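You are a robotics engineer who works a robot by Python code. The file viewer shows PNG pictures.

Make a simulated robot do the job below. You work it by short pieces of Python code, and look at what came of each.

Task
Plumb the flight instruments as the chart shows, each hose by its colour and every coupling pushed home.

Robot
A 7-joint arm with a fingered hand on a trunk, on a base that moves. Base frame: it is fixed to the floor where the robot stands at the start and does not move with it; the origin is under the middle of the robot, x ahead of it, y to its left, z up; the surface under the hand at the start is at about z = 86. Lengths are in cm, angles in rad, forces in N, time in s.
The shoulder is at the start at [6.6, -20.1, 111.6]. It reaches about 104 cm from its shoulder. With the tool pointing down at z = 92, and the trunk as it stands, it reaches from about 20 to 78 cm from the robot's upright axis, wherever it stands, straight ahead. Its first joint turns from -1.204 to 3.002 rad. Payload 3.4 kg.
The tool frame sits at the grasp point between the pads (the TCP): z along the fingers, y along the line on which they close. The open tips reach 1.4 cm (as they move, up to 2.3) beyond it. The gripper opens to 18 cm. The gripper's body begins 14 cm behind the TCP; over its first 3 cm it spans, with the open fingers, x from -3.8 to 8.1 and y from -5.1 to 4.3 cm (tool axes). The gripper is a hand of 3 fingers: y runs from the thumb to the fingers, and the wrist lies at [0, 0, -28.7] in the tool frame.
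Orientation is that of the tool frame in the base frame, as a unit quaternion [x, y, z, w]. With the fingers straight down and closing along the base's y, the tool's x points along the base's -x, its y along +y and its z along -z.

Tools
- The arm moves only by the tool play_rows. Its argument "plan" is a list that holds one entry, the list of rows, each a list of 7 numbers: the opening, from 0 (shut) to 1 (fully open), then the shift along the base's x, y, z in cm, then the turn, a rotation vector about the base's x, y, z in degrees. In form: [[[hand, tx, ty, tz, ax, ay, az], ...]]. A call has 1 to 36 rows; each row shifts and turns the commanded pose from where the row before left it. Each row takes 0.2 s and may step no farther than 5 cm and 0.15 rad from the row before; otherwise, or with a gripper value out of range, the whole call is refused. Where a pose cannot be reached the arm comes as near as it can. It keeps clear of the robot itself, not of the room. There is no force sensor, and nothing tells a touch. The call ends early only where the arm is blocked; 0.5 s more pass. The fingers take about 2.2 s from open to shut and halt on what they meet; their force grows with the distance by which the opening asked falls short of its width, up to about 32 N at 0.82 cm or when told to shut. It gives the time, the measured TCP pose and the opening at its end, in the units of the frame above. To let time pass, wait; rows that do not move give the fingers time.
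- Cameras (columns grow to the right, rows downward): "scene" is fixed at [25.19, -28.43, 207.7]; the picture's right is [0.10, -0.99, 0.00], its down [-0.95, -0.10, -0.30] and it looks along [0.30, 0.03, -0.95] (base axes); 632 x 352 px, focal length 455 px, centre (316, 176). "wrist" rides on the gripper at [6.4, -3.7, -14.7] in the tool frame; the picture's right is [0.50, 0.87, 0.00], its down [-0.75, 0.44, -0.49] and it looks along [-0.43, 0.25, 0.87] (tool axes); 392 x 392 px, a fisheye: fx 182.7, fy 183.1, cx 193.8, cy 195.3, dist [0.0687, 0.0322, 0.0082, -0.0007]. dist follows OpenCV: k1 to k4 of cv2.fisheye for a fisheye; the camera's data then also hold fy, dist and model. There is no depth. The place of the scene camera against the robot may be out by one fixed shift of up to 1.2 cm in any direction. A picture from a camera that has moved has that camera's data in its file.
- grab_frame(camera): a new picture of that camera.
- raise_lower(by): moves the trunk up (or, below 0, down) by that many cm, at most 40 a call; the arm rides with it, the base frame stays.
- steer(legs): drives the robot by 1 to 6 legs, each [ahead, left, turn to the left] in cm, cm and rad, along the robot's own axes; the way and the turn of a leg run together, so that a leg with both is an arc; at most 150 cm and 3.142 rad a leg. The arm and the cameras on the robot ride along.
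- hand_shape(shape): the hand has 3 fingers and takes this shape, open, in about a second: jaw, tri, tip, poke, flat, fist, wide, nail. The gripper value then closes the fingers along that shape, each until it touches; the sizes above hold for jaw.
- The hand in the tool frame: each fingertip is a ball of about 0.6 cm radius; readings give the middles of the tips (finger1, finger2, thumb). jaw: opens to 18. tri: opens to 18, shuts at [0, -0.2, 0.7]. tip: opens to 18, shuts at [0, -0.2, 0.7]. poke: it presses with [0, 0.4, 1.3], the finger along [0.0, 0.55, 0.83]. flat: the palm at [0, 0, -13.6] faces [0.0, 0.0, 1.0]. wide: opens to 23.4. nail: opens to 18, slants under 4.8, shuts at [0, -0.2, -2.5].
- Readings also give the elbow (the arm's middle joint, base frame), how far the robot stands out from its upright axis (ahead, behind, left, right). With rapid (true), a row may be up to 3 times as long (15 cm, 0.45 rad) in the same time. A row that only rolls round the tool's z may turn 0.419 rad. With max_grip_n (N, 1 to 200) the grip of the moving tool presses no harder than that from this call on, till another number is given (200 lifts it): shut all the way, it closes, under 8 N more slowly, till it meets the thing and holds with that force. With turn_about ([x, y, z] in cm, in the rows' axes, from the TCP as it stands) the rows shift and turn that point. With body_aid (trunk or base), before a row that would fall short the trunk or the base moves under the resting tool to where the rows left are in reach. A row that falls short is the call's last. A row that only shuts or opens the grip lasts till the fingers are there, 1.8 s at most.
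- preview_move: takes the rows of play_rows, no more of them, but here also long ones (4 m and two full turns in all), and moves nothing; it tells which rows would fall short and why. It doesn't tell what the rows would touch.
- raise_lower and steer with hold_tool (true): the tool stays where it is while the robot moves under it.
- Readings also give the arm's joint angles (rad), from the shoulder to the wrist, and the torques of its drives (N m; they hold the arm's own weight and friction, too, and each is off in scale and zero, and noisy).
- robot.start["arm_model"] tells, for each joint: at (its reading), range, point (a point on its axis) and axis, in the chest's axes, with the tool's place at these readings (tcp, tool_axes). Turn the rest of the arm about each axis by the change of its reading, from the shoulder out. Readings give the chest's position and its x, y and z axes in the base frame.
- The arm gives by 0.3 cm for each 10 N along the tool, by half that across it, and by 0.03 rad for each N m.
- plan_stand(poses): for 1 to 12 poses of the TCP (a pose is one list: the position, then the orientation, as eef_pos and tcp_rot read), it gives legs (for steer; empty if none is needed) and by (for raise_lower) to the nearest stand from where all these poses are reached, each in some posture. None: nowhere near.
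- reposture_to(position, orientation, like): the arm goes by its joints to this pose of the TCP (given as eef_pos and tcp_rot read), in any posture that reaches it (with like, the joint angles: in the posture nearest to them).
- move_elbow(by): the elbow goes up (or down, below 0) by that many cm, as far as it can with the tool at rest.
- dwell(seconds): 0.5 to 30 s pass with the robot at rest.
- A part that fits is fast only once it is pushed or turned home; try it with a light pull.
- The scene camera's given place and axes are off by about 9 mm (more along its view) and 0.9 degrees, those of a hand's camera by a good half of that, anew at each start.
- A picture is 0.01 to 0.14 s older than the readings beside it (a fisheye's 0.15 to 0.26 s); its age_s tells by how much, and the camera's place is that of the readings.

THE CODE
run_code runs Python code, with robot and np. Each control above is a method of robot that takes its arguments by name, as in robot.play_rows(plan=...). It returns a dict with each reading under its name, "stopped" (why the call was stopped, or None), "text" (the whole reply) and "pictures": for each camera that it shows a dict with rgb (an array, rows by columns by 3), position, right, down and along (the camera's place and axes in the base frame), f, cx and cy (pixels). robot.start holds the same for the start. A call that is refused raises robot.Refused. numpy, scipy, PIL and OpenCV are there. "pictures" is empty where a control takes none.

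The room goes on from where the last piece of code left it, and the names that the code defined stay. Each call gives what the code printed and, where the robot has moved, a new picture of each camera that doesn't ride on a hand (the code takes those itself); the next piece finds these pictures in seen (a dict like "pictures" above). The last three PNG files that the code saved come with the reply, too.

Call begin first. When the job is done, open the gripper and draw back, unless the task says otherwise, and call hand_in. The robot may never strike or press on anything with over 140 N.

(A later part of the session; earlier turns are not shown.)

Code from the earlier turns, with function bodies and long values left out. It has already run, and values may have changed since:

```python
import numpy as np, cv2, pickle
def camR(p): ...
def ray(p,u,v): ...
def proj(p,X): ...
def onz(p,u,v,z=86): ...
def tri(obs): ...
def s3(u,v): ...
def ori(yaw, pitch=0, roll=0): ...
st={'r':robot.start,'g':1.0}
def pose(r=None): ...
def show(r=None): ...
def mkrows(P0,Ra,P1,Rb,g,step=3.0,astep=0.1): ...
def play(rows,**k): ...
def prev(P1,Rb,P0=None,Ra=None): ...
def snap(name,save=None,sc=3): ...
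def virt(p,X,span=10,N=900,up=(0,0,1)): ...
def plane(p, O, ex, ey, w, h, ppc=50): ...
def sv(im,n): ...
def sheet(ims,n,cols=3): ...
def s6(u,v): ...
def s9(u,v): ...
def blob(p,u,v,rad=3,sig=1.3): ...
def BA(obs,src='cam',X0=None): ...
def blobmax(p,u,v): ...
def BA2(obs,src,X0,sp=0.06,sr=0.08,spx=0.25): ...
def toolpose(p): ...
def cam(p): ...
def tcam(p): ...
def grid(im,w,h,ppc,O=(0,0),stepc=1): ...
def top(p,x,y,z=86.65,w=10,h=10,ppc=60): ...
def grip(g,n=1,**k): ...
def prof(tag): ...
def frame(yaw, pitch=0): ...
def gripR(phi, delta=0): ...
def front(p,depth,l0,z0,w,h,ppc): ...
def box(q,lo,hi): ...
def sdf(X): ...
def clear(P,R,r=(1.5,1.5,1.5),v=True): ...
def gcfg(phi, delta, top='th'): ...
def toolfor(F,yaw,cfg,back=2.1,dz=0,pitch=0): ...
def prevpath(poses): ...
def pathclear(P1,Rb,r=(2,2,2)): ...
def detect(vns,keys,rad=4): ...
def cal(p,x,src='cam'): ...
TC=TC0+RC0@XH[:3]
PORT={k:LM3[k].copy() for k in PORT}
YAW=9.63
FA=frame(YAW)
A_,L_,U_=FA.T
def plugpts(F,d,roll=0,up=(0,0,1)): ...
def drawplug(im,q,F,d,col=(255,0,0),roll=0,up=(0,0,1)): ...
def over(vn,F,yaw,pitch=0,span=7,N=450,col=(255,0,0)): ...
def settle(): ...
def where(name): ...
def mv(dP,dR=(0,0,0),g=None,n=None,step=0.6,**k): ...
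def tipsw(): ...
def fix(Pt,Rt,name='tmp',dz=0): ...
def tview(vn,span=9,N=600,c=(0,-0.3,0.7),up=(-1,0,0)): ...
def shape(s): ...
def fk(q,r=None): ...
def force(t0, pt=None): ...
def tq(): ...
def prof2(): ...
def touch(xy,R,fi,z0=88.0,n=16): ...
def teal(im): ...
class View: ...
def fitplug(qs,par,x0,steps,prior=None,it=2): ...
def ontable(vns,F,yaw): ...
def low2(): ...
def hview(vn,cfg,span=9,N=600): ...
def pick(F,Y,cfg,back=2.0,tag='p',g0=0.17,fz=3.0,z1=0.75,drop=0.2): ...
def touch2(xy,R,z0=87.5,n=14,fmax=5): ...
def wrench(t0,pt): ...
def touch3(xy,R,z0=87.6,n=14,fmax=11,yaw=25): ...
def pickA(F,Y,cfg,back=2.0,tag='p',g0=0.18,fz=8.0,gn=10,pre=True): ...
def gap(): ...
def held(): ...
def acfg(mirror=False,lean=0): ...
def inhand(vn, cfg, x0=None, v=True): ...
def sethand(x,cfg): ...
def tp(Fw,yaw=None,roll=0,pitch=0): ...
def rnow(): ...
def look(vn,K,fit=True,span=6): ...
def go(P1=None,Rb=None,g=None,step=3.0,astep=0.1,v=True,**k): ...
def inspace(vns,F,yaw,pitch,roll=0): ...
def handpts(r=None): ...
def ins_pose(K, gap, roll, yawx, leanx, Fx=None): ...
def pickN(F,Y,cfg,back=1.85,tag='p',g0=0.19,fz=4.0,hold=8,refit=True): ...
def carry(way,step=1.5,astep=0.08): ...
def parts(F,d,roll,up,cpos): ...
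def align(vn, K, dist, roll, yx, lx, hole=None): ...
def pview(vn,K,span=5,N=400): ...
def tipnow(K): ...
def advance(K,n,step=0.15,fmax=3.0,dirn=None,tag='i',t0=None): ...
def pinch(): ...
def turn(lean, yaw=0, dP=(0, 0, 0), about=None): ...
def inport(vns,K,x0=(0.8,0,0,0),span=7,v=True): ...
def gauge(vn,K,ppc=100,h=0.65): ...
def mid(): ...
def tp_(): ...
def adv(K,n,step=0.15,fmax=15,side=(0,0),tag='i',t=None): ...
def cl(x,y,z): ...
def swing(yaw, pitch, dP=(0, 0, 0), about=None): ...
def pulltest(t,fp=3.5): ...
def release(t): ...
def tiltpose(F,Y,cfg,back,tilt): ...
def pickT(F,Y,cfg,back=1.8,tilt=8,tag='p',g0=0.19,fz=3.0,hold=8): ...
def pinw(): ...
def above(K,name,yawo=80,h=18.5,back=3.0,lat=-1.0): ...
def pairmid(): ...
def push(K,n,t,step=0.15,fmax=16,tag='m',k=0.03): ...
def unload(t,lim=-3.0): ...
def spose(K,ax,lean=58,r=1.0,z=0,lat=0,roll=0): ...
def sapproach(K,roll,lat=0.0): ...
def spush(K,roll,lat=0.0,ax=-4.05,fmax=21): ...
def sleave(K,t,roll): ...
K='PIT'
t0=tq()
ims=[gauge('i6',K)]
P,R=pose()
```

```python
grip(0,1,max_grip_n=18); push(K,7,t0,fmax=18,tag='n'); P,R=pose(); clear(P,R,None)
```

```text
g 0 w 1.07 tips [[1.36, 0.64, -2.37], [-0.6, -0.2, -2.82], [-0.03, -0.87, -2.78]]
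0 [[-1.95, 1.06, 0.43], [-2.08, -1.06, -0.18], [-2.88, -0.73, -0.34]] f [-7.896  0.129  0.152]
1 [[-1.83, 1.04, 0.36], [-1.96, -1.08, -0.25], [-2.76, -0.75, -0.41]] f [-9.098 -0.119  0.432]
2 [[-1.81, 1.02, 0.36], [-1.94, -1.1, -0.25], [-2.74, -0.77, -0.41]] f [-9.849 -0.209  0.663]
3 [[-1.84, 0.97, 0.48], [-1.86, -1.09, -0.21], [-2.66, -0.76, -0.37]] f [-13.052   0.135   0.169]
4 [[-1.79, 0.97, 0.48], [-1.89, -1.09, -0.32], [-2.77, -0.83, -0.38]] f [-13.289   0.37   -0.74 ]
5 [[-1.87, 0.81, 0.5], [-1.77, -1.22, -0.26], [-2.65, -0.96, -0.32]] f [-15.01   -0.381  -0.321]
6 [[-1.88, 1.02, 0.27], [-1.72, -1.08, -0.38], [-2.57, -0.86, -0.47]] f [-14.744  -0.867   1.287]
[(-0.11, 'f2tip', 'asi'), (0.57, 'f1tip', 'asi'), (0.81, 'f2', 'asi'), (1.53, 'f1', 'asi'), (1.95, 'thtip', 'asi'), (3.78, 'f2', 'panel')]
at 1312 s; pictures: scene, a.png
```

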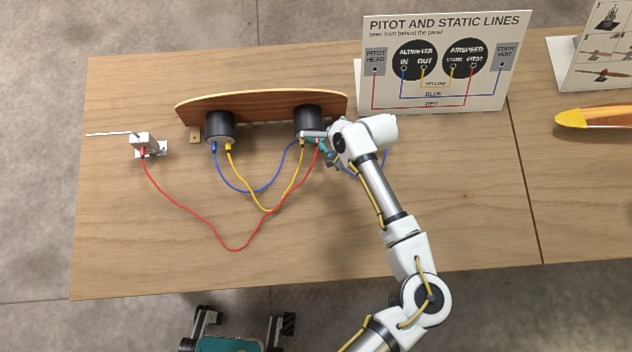

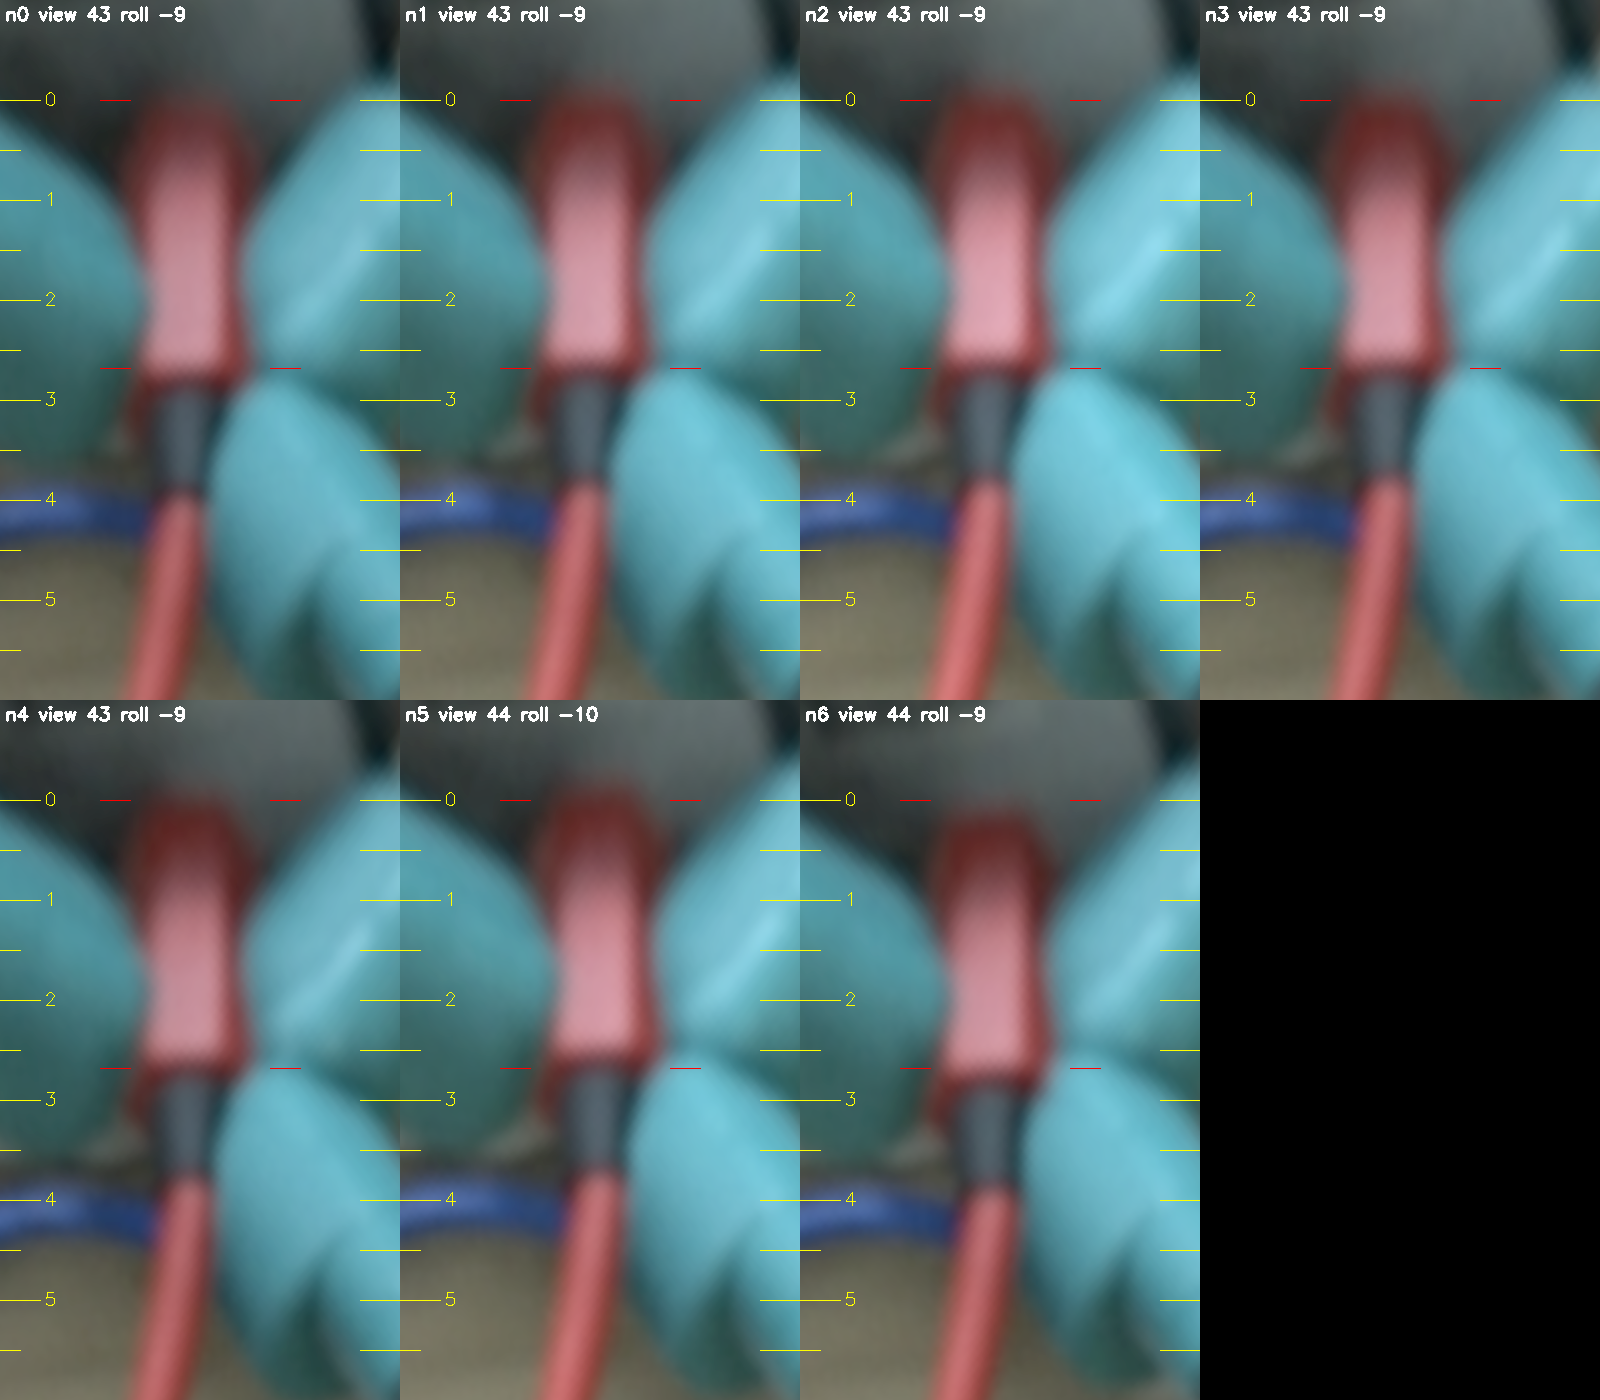

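```python
ims=pulltest(t0,3.0); grip(0,1,max_grip_n=6); grip(0.09,1); mv(-A_*0.4); release(t0); sheet(ims+[gauge('q1',K)],'a.png',3)
```

```text
0 [[-1.89, 0.99, 0.26], [-1.74, -1.11, -0.4], [-2.59, -0.88, -0.49]] [-9.984 -0.046  0.337]
1 [[-1.73, 0.87, 0.49], [-1.72, -1.18, -0.3], [-2.44, -0.97, -0.4]] [-5.229 -0.129 -0.288]
g 0 w 1.0 tips [[1.49, 0.55, -2.44], [-0.53, -0.26, -2.77], [-0.1, -0.92, -2.81]]
2 [[-1.84, 0.95, 0.48], [-1.81, -1.15, -0.28], [-2.57, -0.97, -0.41]] [-4.325 -0.346  0.172]
3 [[-1.86, 0.91, 0.36], [-1.57, -1.22, -0.32], [-2.58, -1.01, -0.53]] [-2.827 -0.479  0.089]
4 [[-1.85, 1.0, 0.58], [-1.68, -1.17, -0.11], [-2.7, -0.96, -0.32]] [-1.401 -0.583  0.105]
5 [[-1.97, 0.89, 0.57], [-1.75, -1.15, -0.05], [-2.73, -0.84, -0.25]] [ 0.486 -0.072 -0.144]
6 [[-1.91, 0.96, 0.73], [-1.83, -1.18, -0.0], [-2.72, -0.85, -0.23]] [2.037 0.573 0.383]
7 [[-2.09, 0.79, 0.53], [-2.03, -1.19, -0.08], [-2.97, -0.87, -0.25]] [2.62  1.807 0.705]
8 [[-2.12, 0.79, 0.53], [-2.07, -1.19, -0.08], [-3.0, -0.91, -0.11]] [3.836 1.134 0.921]
g 0 w 0.93 tips [[1.47, 0.7, -2.44], [-0.64, 0.02, -2.7], [0.02, -0.74, -2.79]]
g 0.09 w 1.57 tips [[1.69, 0.8, -2.38], [-1.07, 0.2, -2.69], [-0.07, -1.27, -2.77]]
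g 0.115 w 2.08 tips [[1.44, 0.8, -2.44], [-1.37, 0.73, -2.48], [0.04, -1.66, -2.52]]
[-0.263  1.482  1.904]
g 0.2 w 3.68 tips [[2.01, 1.24, -2.54], [-2.18, 1.16, -2.52], [0.13, -2.39, -2.52]]
[-0.793  0.562  2.027] [[-3.15, 1.54, 1.06], [-1.44, -2.04, -0.31], [-5.45, -0.99, -1.18]]
[-0.587  0.812  1.757]
[-0.841  0.505  2.244]
at 1326 s; pictures: scene, b.png, a.png
```

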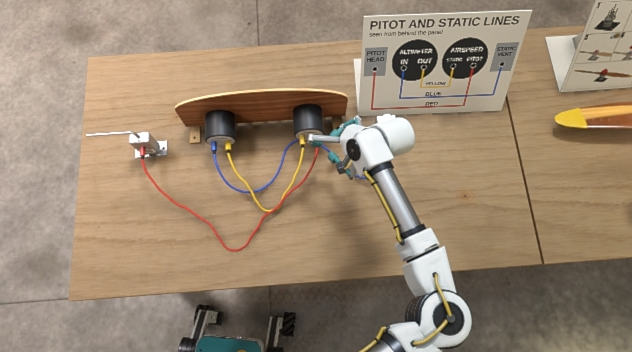

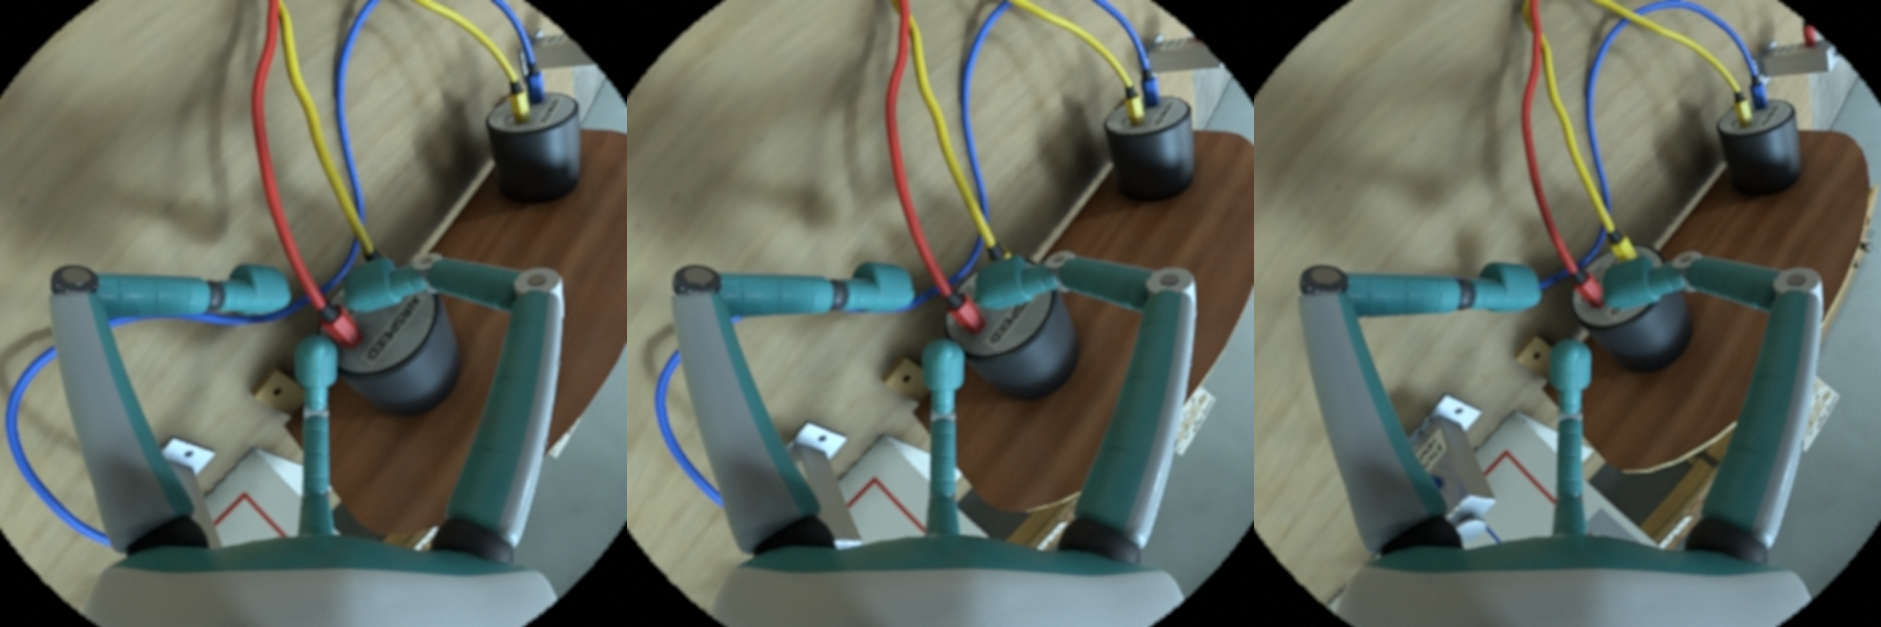

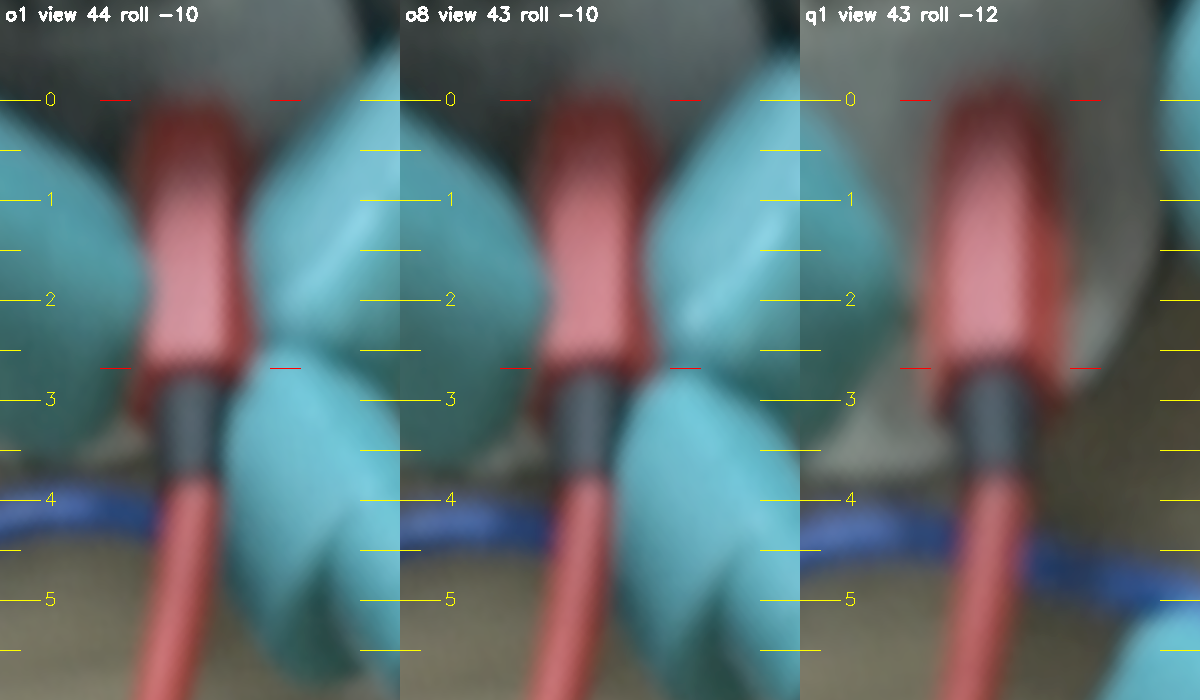

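```python
P,R=pose(); mv(-R[:,2]*3+U_*3-A_*4,step=1.5)
P1=PORT['PIT']-A_*13+U_*9; print(pathclear(P1,ori(15,0),None)); go(P1,ori(15,0),step=2); go(P1,ori(YAW+80,0),step=2,g=0.14)
above('VENT','f0',yawo=75,h=19.5,back=3.5,lat=-2)
above('PIT','f1',lat=1.0)
above('OUT','f2',lat=1.0)
mv(-A_*3+U_*4,step=2); above('HEAD','f3',h=22,back=4,lat=-3)
sheet([gauge('f3','HEAD'),gauge('f2','IN'),gauge('f2','OUT'),gauge('f1','STA'),gauge('f1','PIT'),gauge('f0','VENT')],'a.png',3)
```

```text
((10.15, 'f2', 'panel'), np.float64(0.36))
t 1331.2 pos [ 58.93 -27.16 101.93] yaw,roll,pitch [15.06 -0.14  0.21] w 3.74 stop None q [1.583, 0.904, -1.428, 1.815, 1.585, -1.702, -0.922]
t 1334.6 pos [ 59.1  -27.2  102.09] yaw,roll,pitch [89.43  0.08 -0.08] w 2.51 stop None q [1.583, 0.897, -1.428, 1.803, 1.588, -1.705, -2.225]
[(3.45, 'thtip', 'vent'), (3.65, 'th', 'vent'), (5.64, 'th', 'chart'), (6.68, 'f1tip', 'vent'), (7.19, 'f2tip', 'vent'), (7.59, 'th', 'panel')]
((4.88, 'thtip', 'vent'), np.float64(1.0))
[(3.97, 'th', 'panel'), (4.15, 'thtip', 'asi'), (4.73, 'th', 'asi'), (7.0, 'f1tip', 'asi'), (7.83, 'f2tip', 'asi'), (8.62, 'f1', 'asi')]
((3.09, 'thtip', 'vent'), np.float64(0.0))
[(4.0, 'th', 'panel'), (4.18, 'thtip', 'alt'), (4.74, 'th', 'alt'), (7.03, 'f1tip', 'alt'), (7.85, 'f2tip', 'alt'), (8.66, 'f1', 'alt')]
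((3.83, 'thtip', 'alt'), np.float64(0.71))
[(4.32, 'th', 'tube'), (4.41, 'thtip', 'tube'), (7.1, 'thtip', 'head'), (7.68, 'th', 'head'), (7.78, 'f2tip', 'tube'), (8.44, 'f1tip', 'tube')]
((5.71, 'thtip', 'tube'), np.float64(1.0))
at 1353 s; pictures: scene, a.png
```

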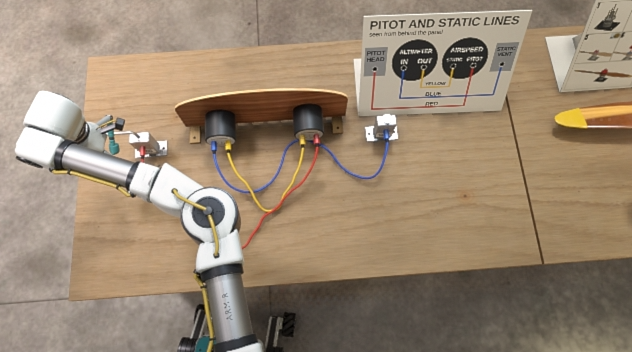

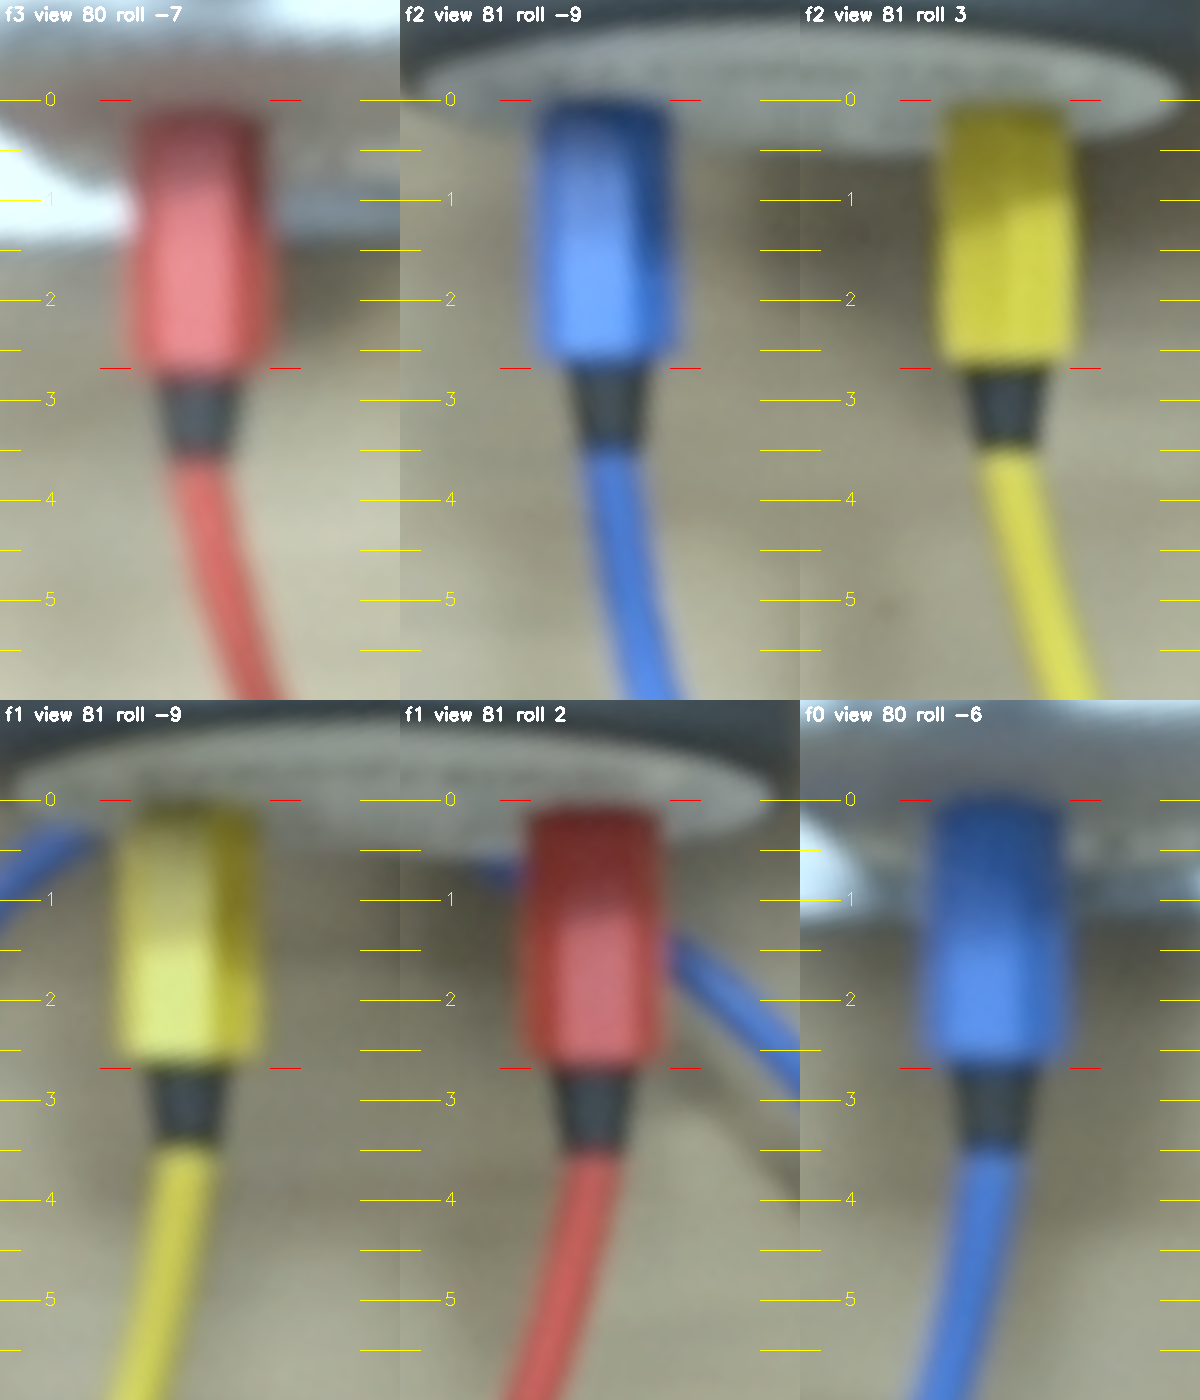

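```python
K='HEAD'; mv(-A_*6,step=2); R1=ori(150,0); camw=PORT[K]-A_*0.6+U_*15.5-L_*3; P1=camw-R1@TC; print(P1); c=clear(P1,R1,None)
P2=P1-A_*3+U_*5; print(pathclear(P2,R1,None)); prevpath([(P2,R1),(P1,R1)]); assert c[0][0]>1.5
go(P2,R1,step=1.5,astep=0.1); print(pathclear(P1,R1,None)); go(P1,R1,step=1); settle(); snap('f4')
camw=PORT[K]-A_*1.6+U_*15.5-L_*3; go(camw-R1@TC,R1,step=1); settle(); snap('f5')
sheet([gauge('f4',K),gauge('f5',K),gauge('f3',K),gauge('v0','OUT')],'a.png',4)
```

```text
[56.285 18.074 92.951]
[(2.98, 'th', 'tube'), (4.52, 'th', 'head'), (4.97, 'thtip', 'head'), (5.97, 'thtip', 'tube'), (6.03, 'f1tip', 'head'), (6.58, 'cam', 'tube')]
((7.27, 'th', 'tube'), np.float64(0.5))
3 every row is in reach
fingertips at the last pose, as now bent (base frame): [[57.3, 16.5, 95.5], [54.5, 18.1, 95.5], [57.3, 19.7, 95.5]]
t 1357.9 pos [53.37 17.69 98.02] yaw,roll,pitch [149.62   0.06   0.22] w 2.51 stop None q [1.559, 0.005, -1.506, 1.524, 1.529, -1.635, -2.667]
((2.98, 'th', 'tube'), np.float64(1.0))
t 1359.6 pos [56.3  17.9  92.89] yaw,roll,pitch [150.09   0.    -0.  ] w 2.51 stop None q [1.494, -0.033, -1.555, 1.389, 1.463, -1.571, -2.768]
t 1361.1 pos [55.33 17.9  93.06] yaw,roll,pitch [150.09  -0.14  -0.08] w 2.51 stop None q [1.492, -0.021, -1.566, 1.433, 1.463, -1.562, -2.738]
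at 1362 s; pictures: scene, a.png
```

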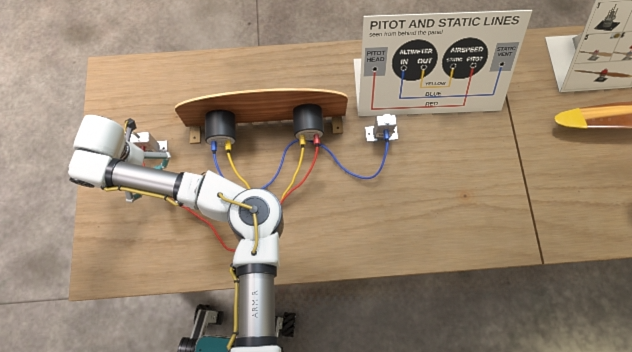

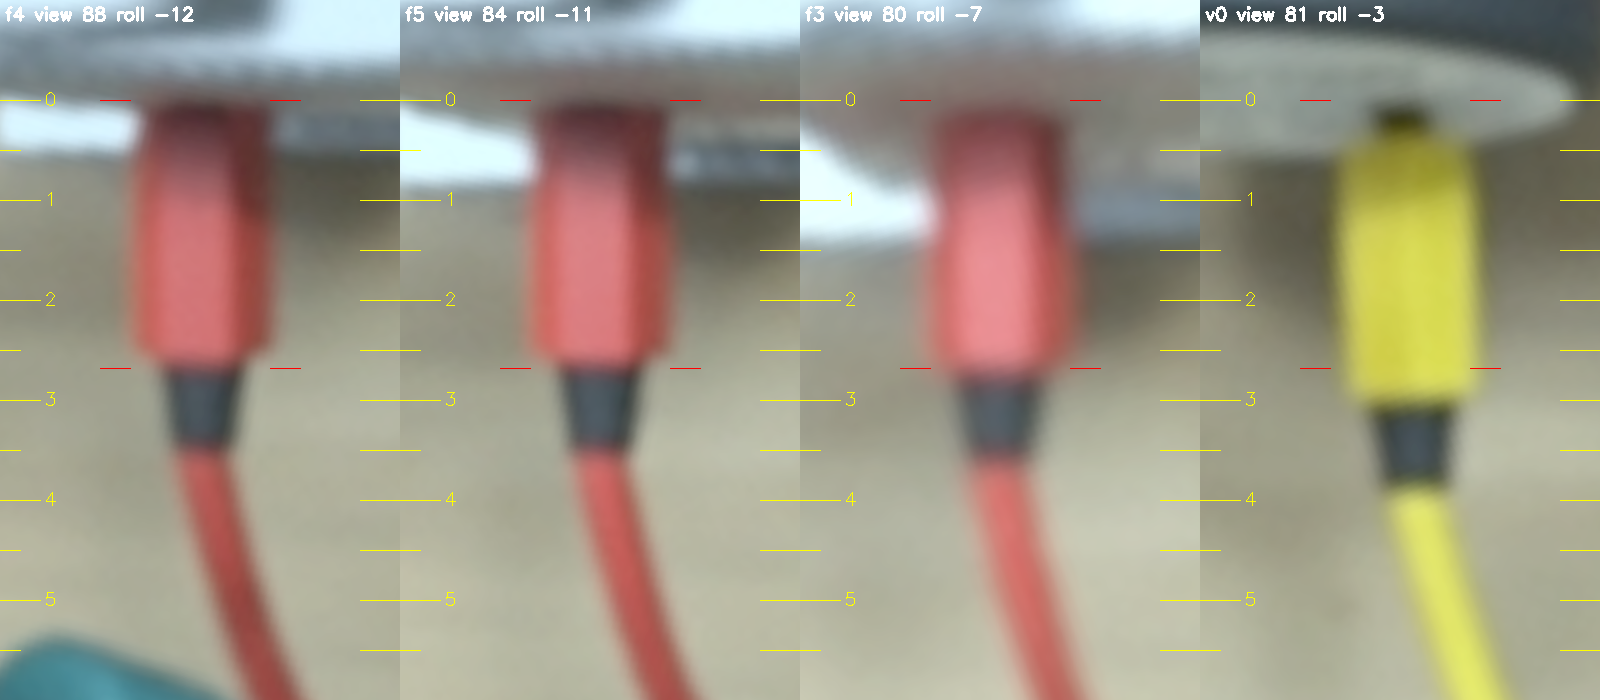

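```python
mv(-A_*4+U_*8,step=2); go(np.array([46,8,106.]),ori(70,0),step=2.5); go(np.array([44,-12,108.]),ori(0,0),step=2.5)
settle(); snap('end0')
go(np.array([42,-30,110.]),ori(0,0),step=2.5); shape('jaw'); st['r']=robot.dwell(seconds=3); show()
sc=robot.grab_frame(camera='scene')['pictures']['scene']['rgb']; s0=robot.start['pictures']['scene']['rgb']
sv(np.vstack([cv2.resize(s0,None,fx=2,fy=2,interpolation=cv2.INTER_CUBIC),cv2.resize(sc,None,fx=2,fy=2,interpolation=cv2.INTER_CUBIC)]),'a.png')
sv(cv2.resize(sc[0:270,70:540],None,fx=3.6,fy=3.6,interpolation=cv2.INTER_CUBIC),'b.png')
```

```text
t 1366.6 pos [ 45.89   7.97 106.09] yaw,roll,pitch [70.05  0.57 -0.02] w 2.51 stop None q [1.672, 0.283, -1.407, 1.965, 1.716, -1.71, -1.096]
t 1369.8 pos [ 44.21 -12.09 108.08] yaw,roll,pitch [-0.11  0.   -0.  ] w 2.51 stop None q [1.735, 0.803, -1.401, 2.271, 1.817, -1.716, -0.075]
t 1372.7 pos [ 41.91 -29.7  109.81] yaw,roll,pitch [-0.11  0.   -0.  ] w 2.51 stop None q [1.716, 1.243, -1.306, 2.316, 1.859, -1.824, -0.456]
t 1376.6 pos [ 41.91 -29.69 109.81] yaw,roll,pitch [-0.11 -0.11  0.  ] w 17.89 stop None q [1.716, 1.243, -1.306, 2.316, 1.859, -1.824, -0.456]
at 1377 s; pictures: scene, a.png, b.png
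```

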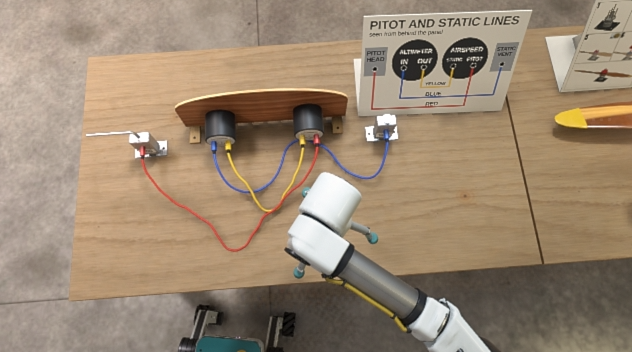

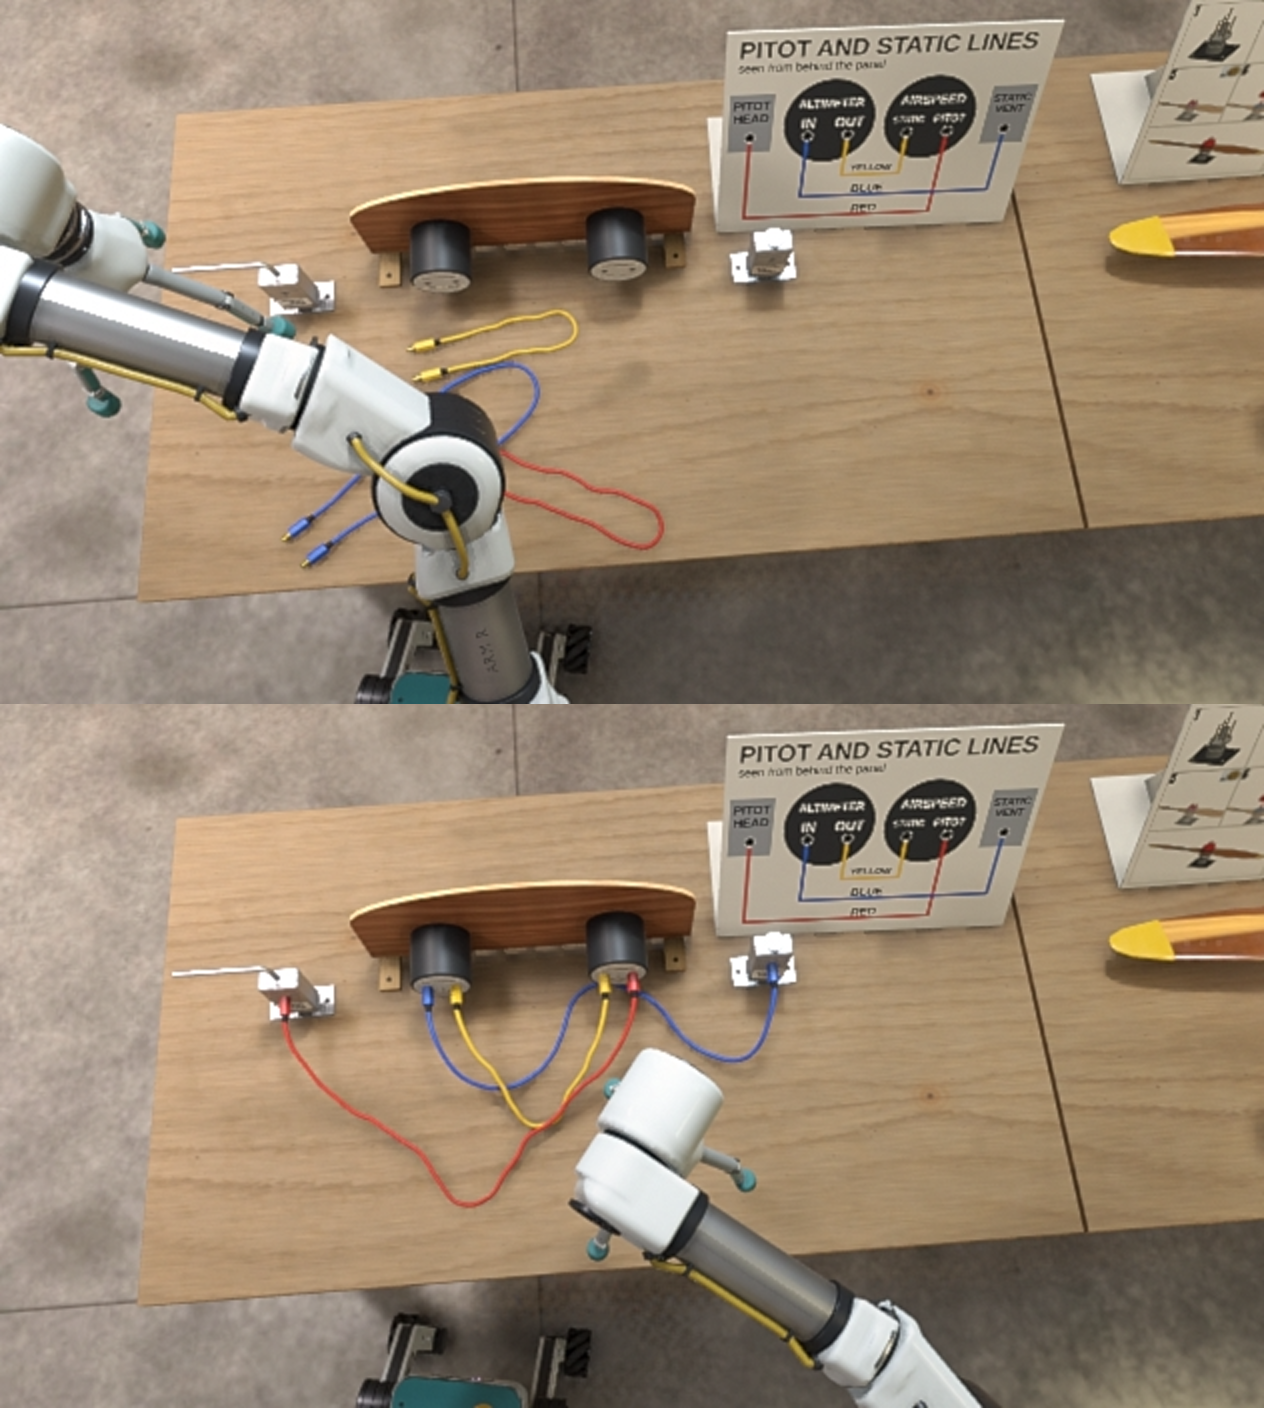

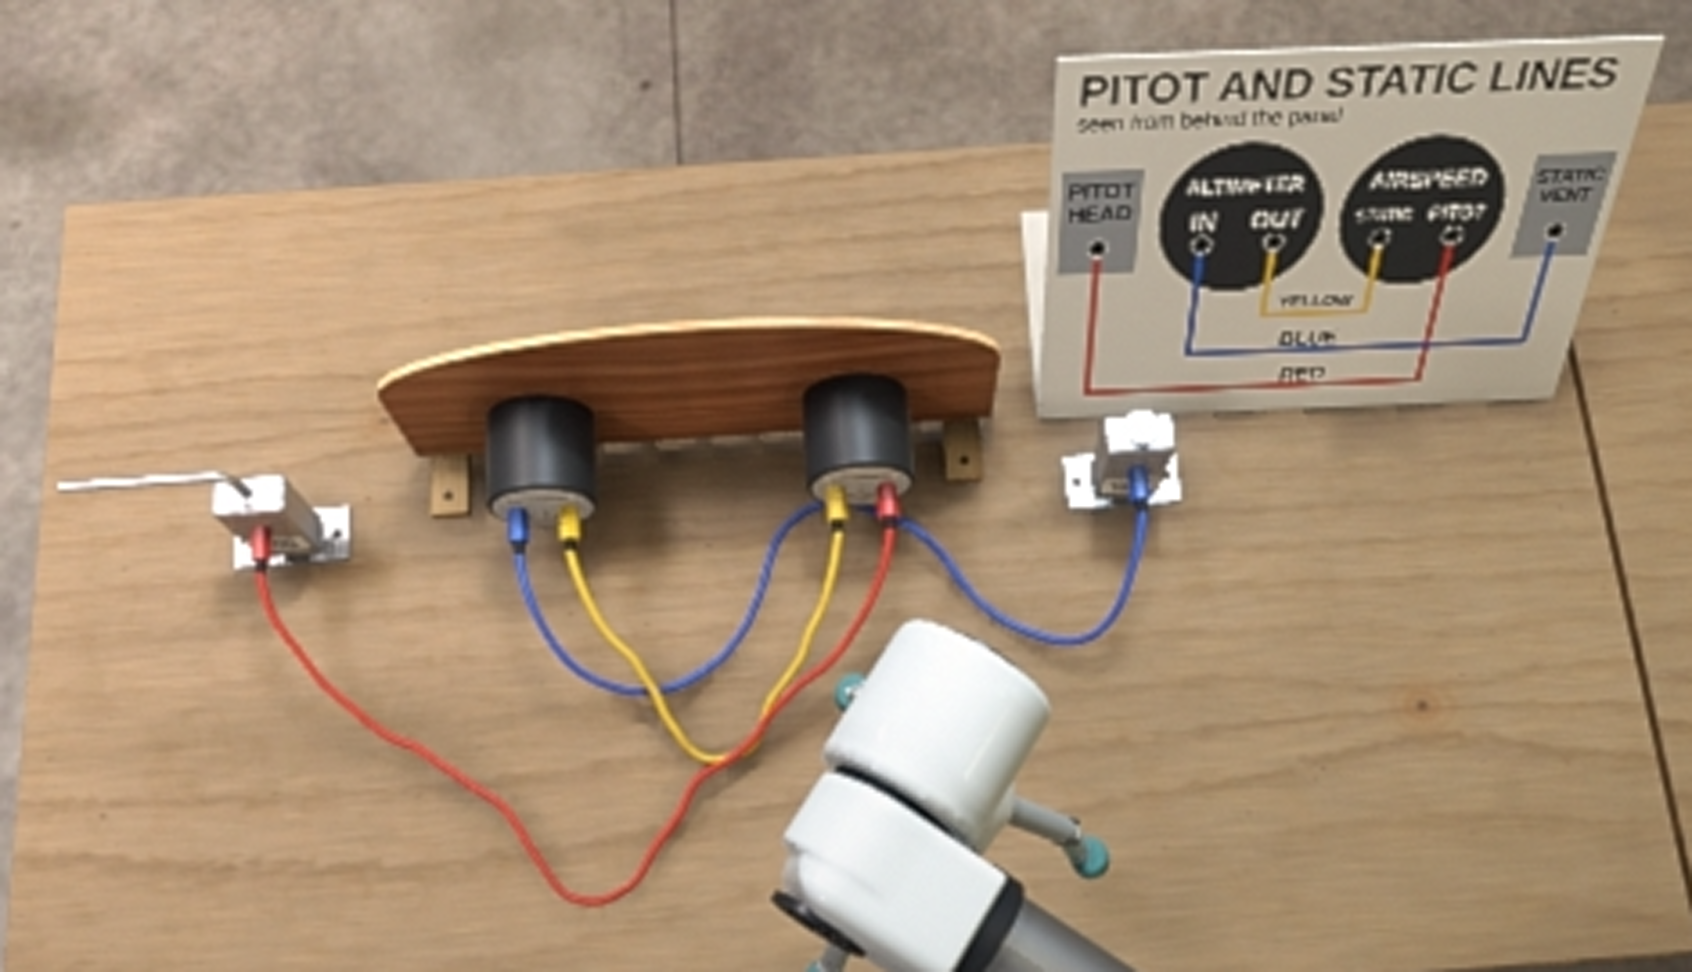

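```python
from PIL import Image
r = robot.grab_frame(camera="scene")
p = r["pictures"]["scene"]
im = Image.fromarray(p["rgb"]).resize((632*2, 352*2), Image.LANCZOS)
im.save("final_check.png")
print(r["text"][:800])
```

```text
taken
at 1377 s; pictures: final_check.png
```

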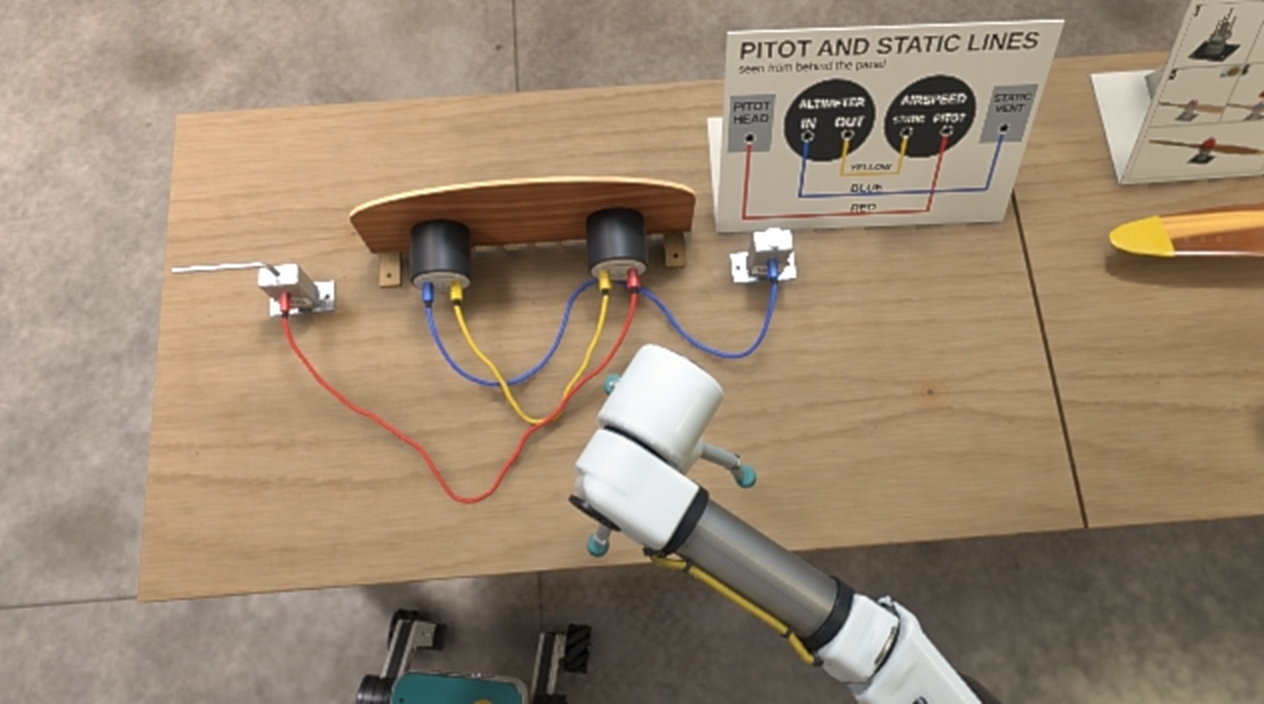

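Request:
hand_in()

```text
Handed in.
```

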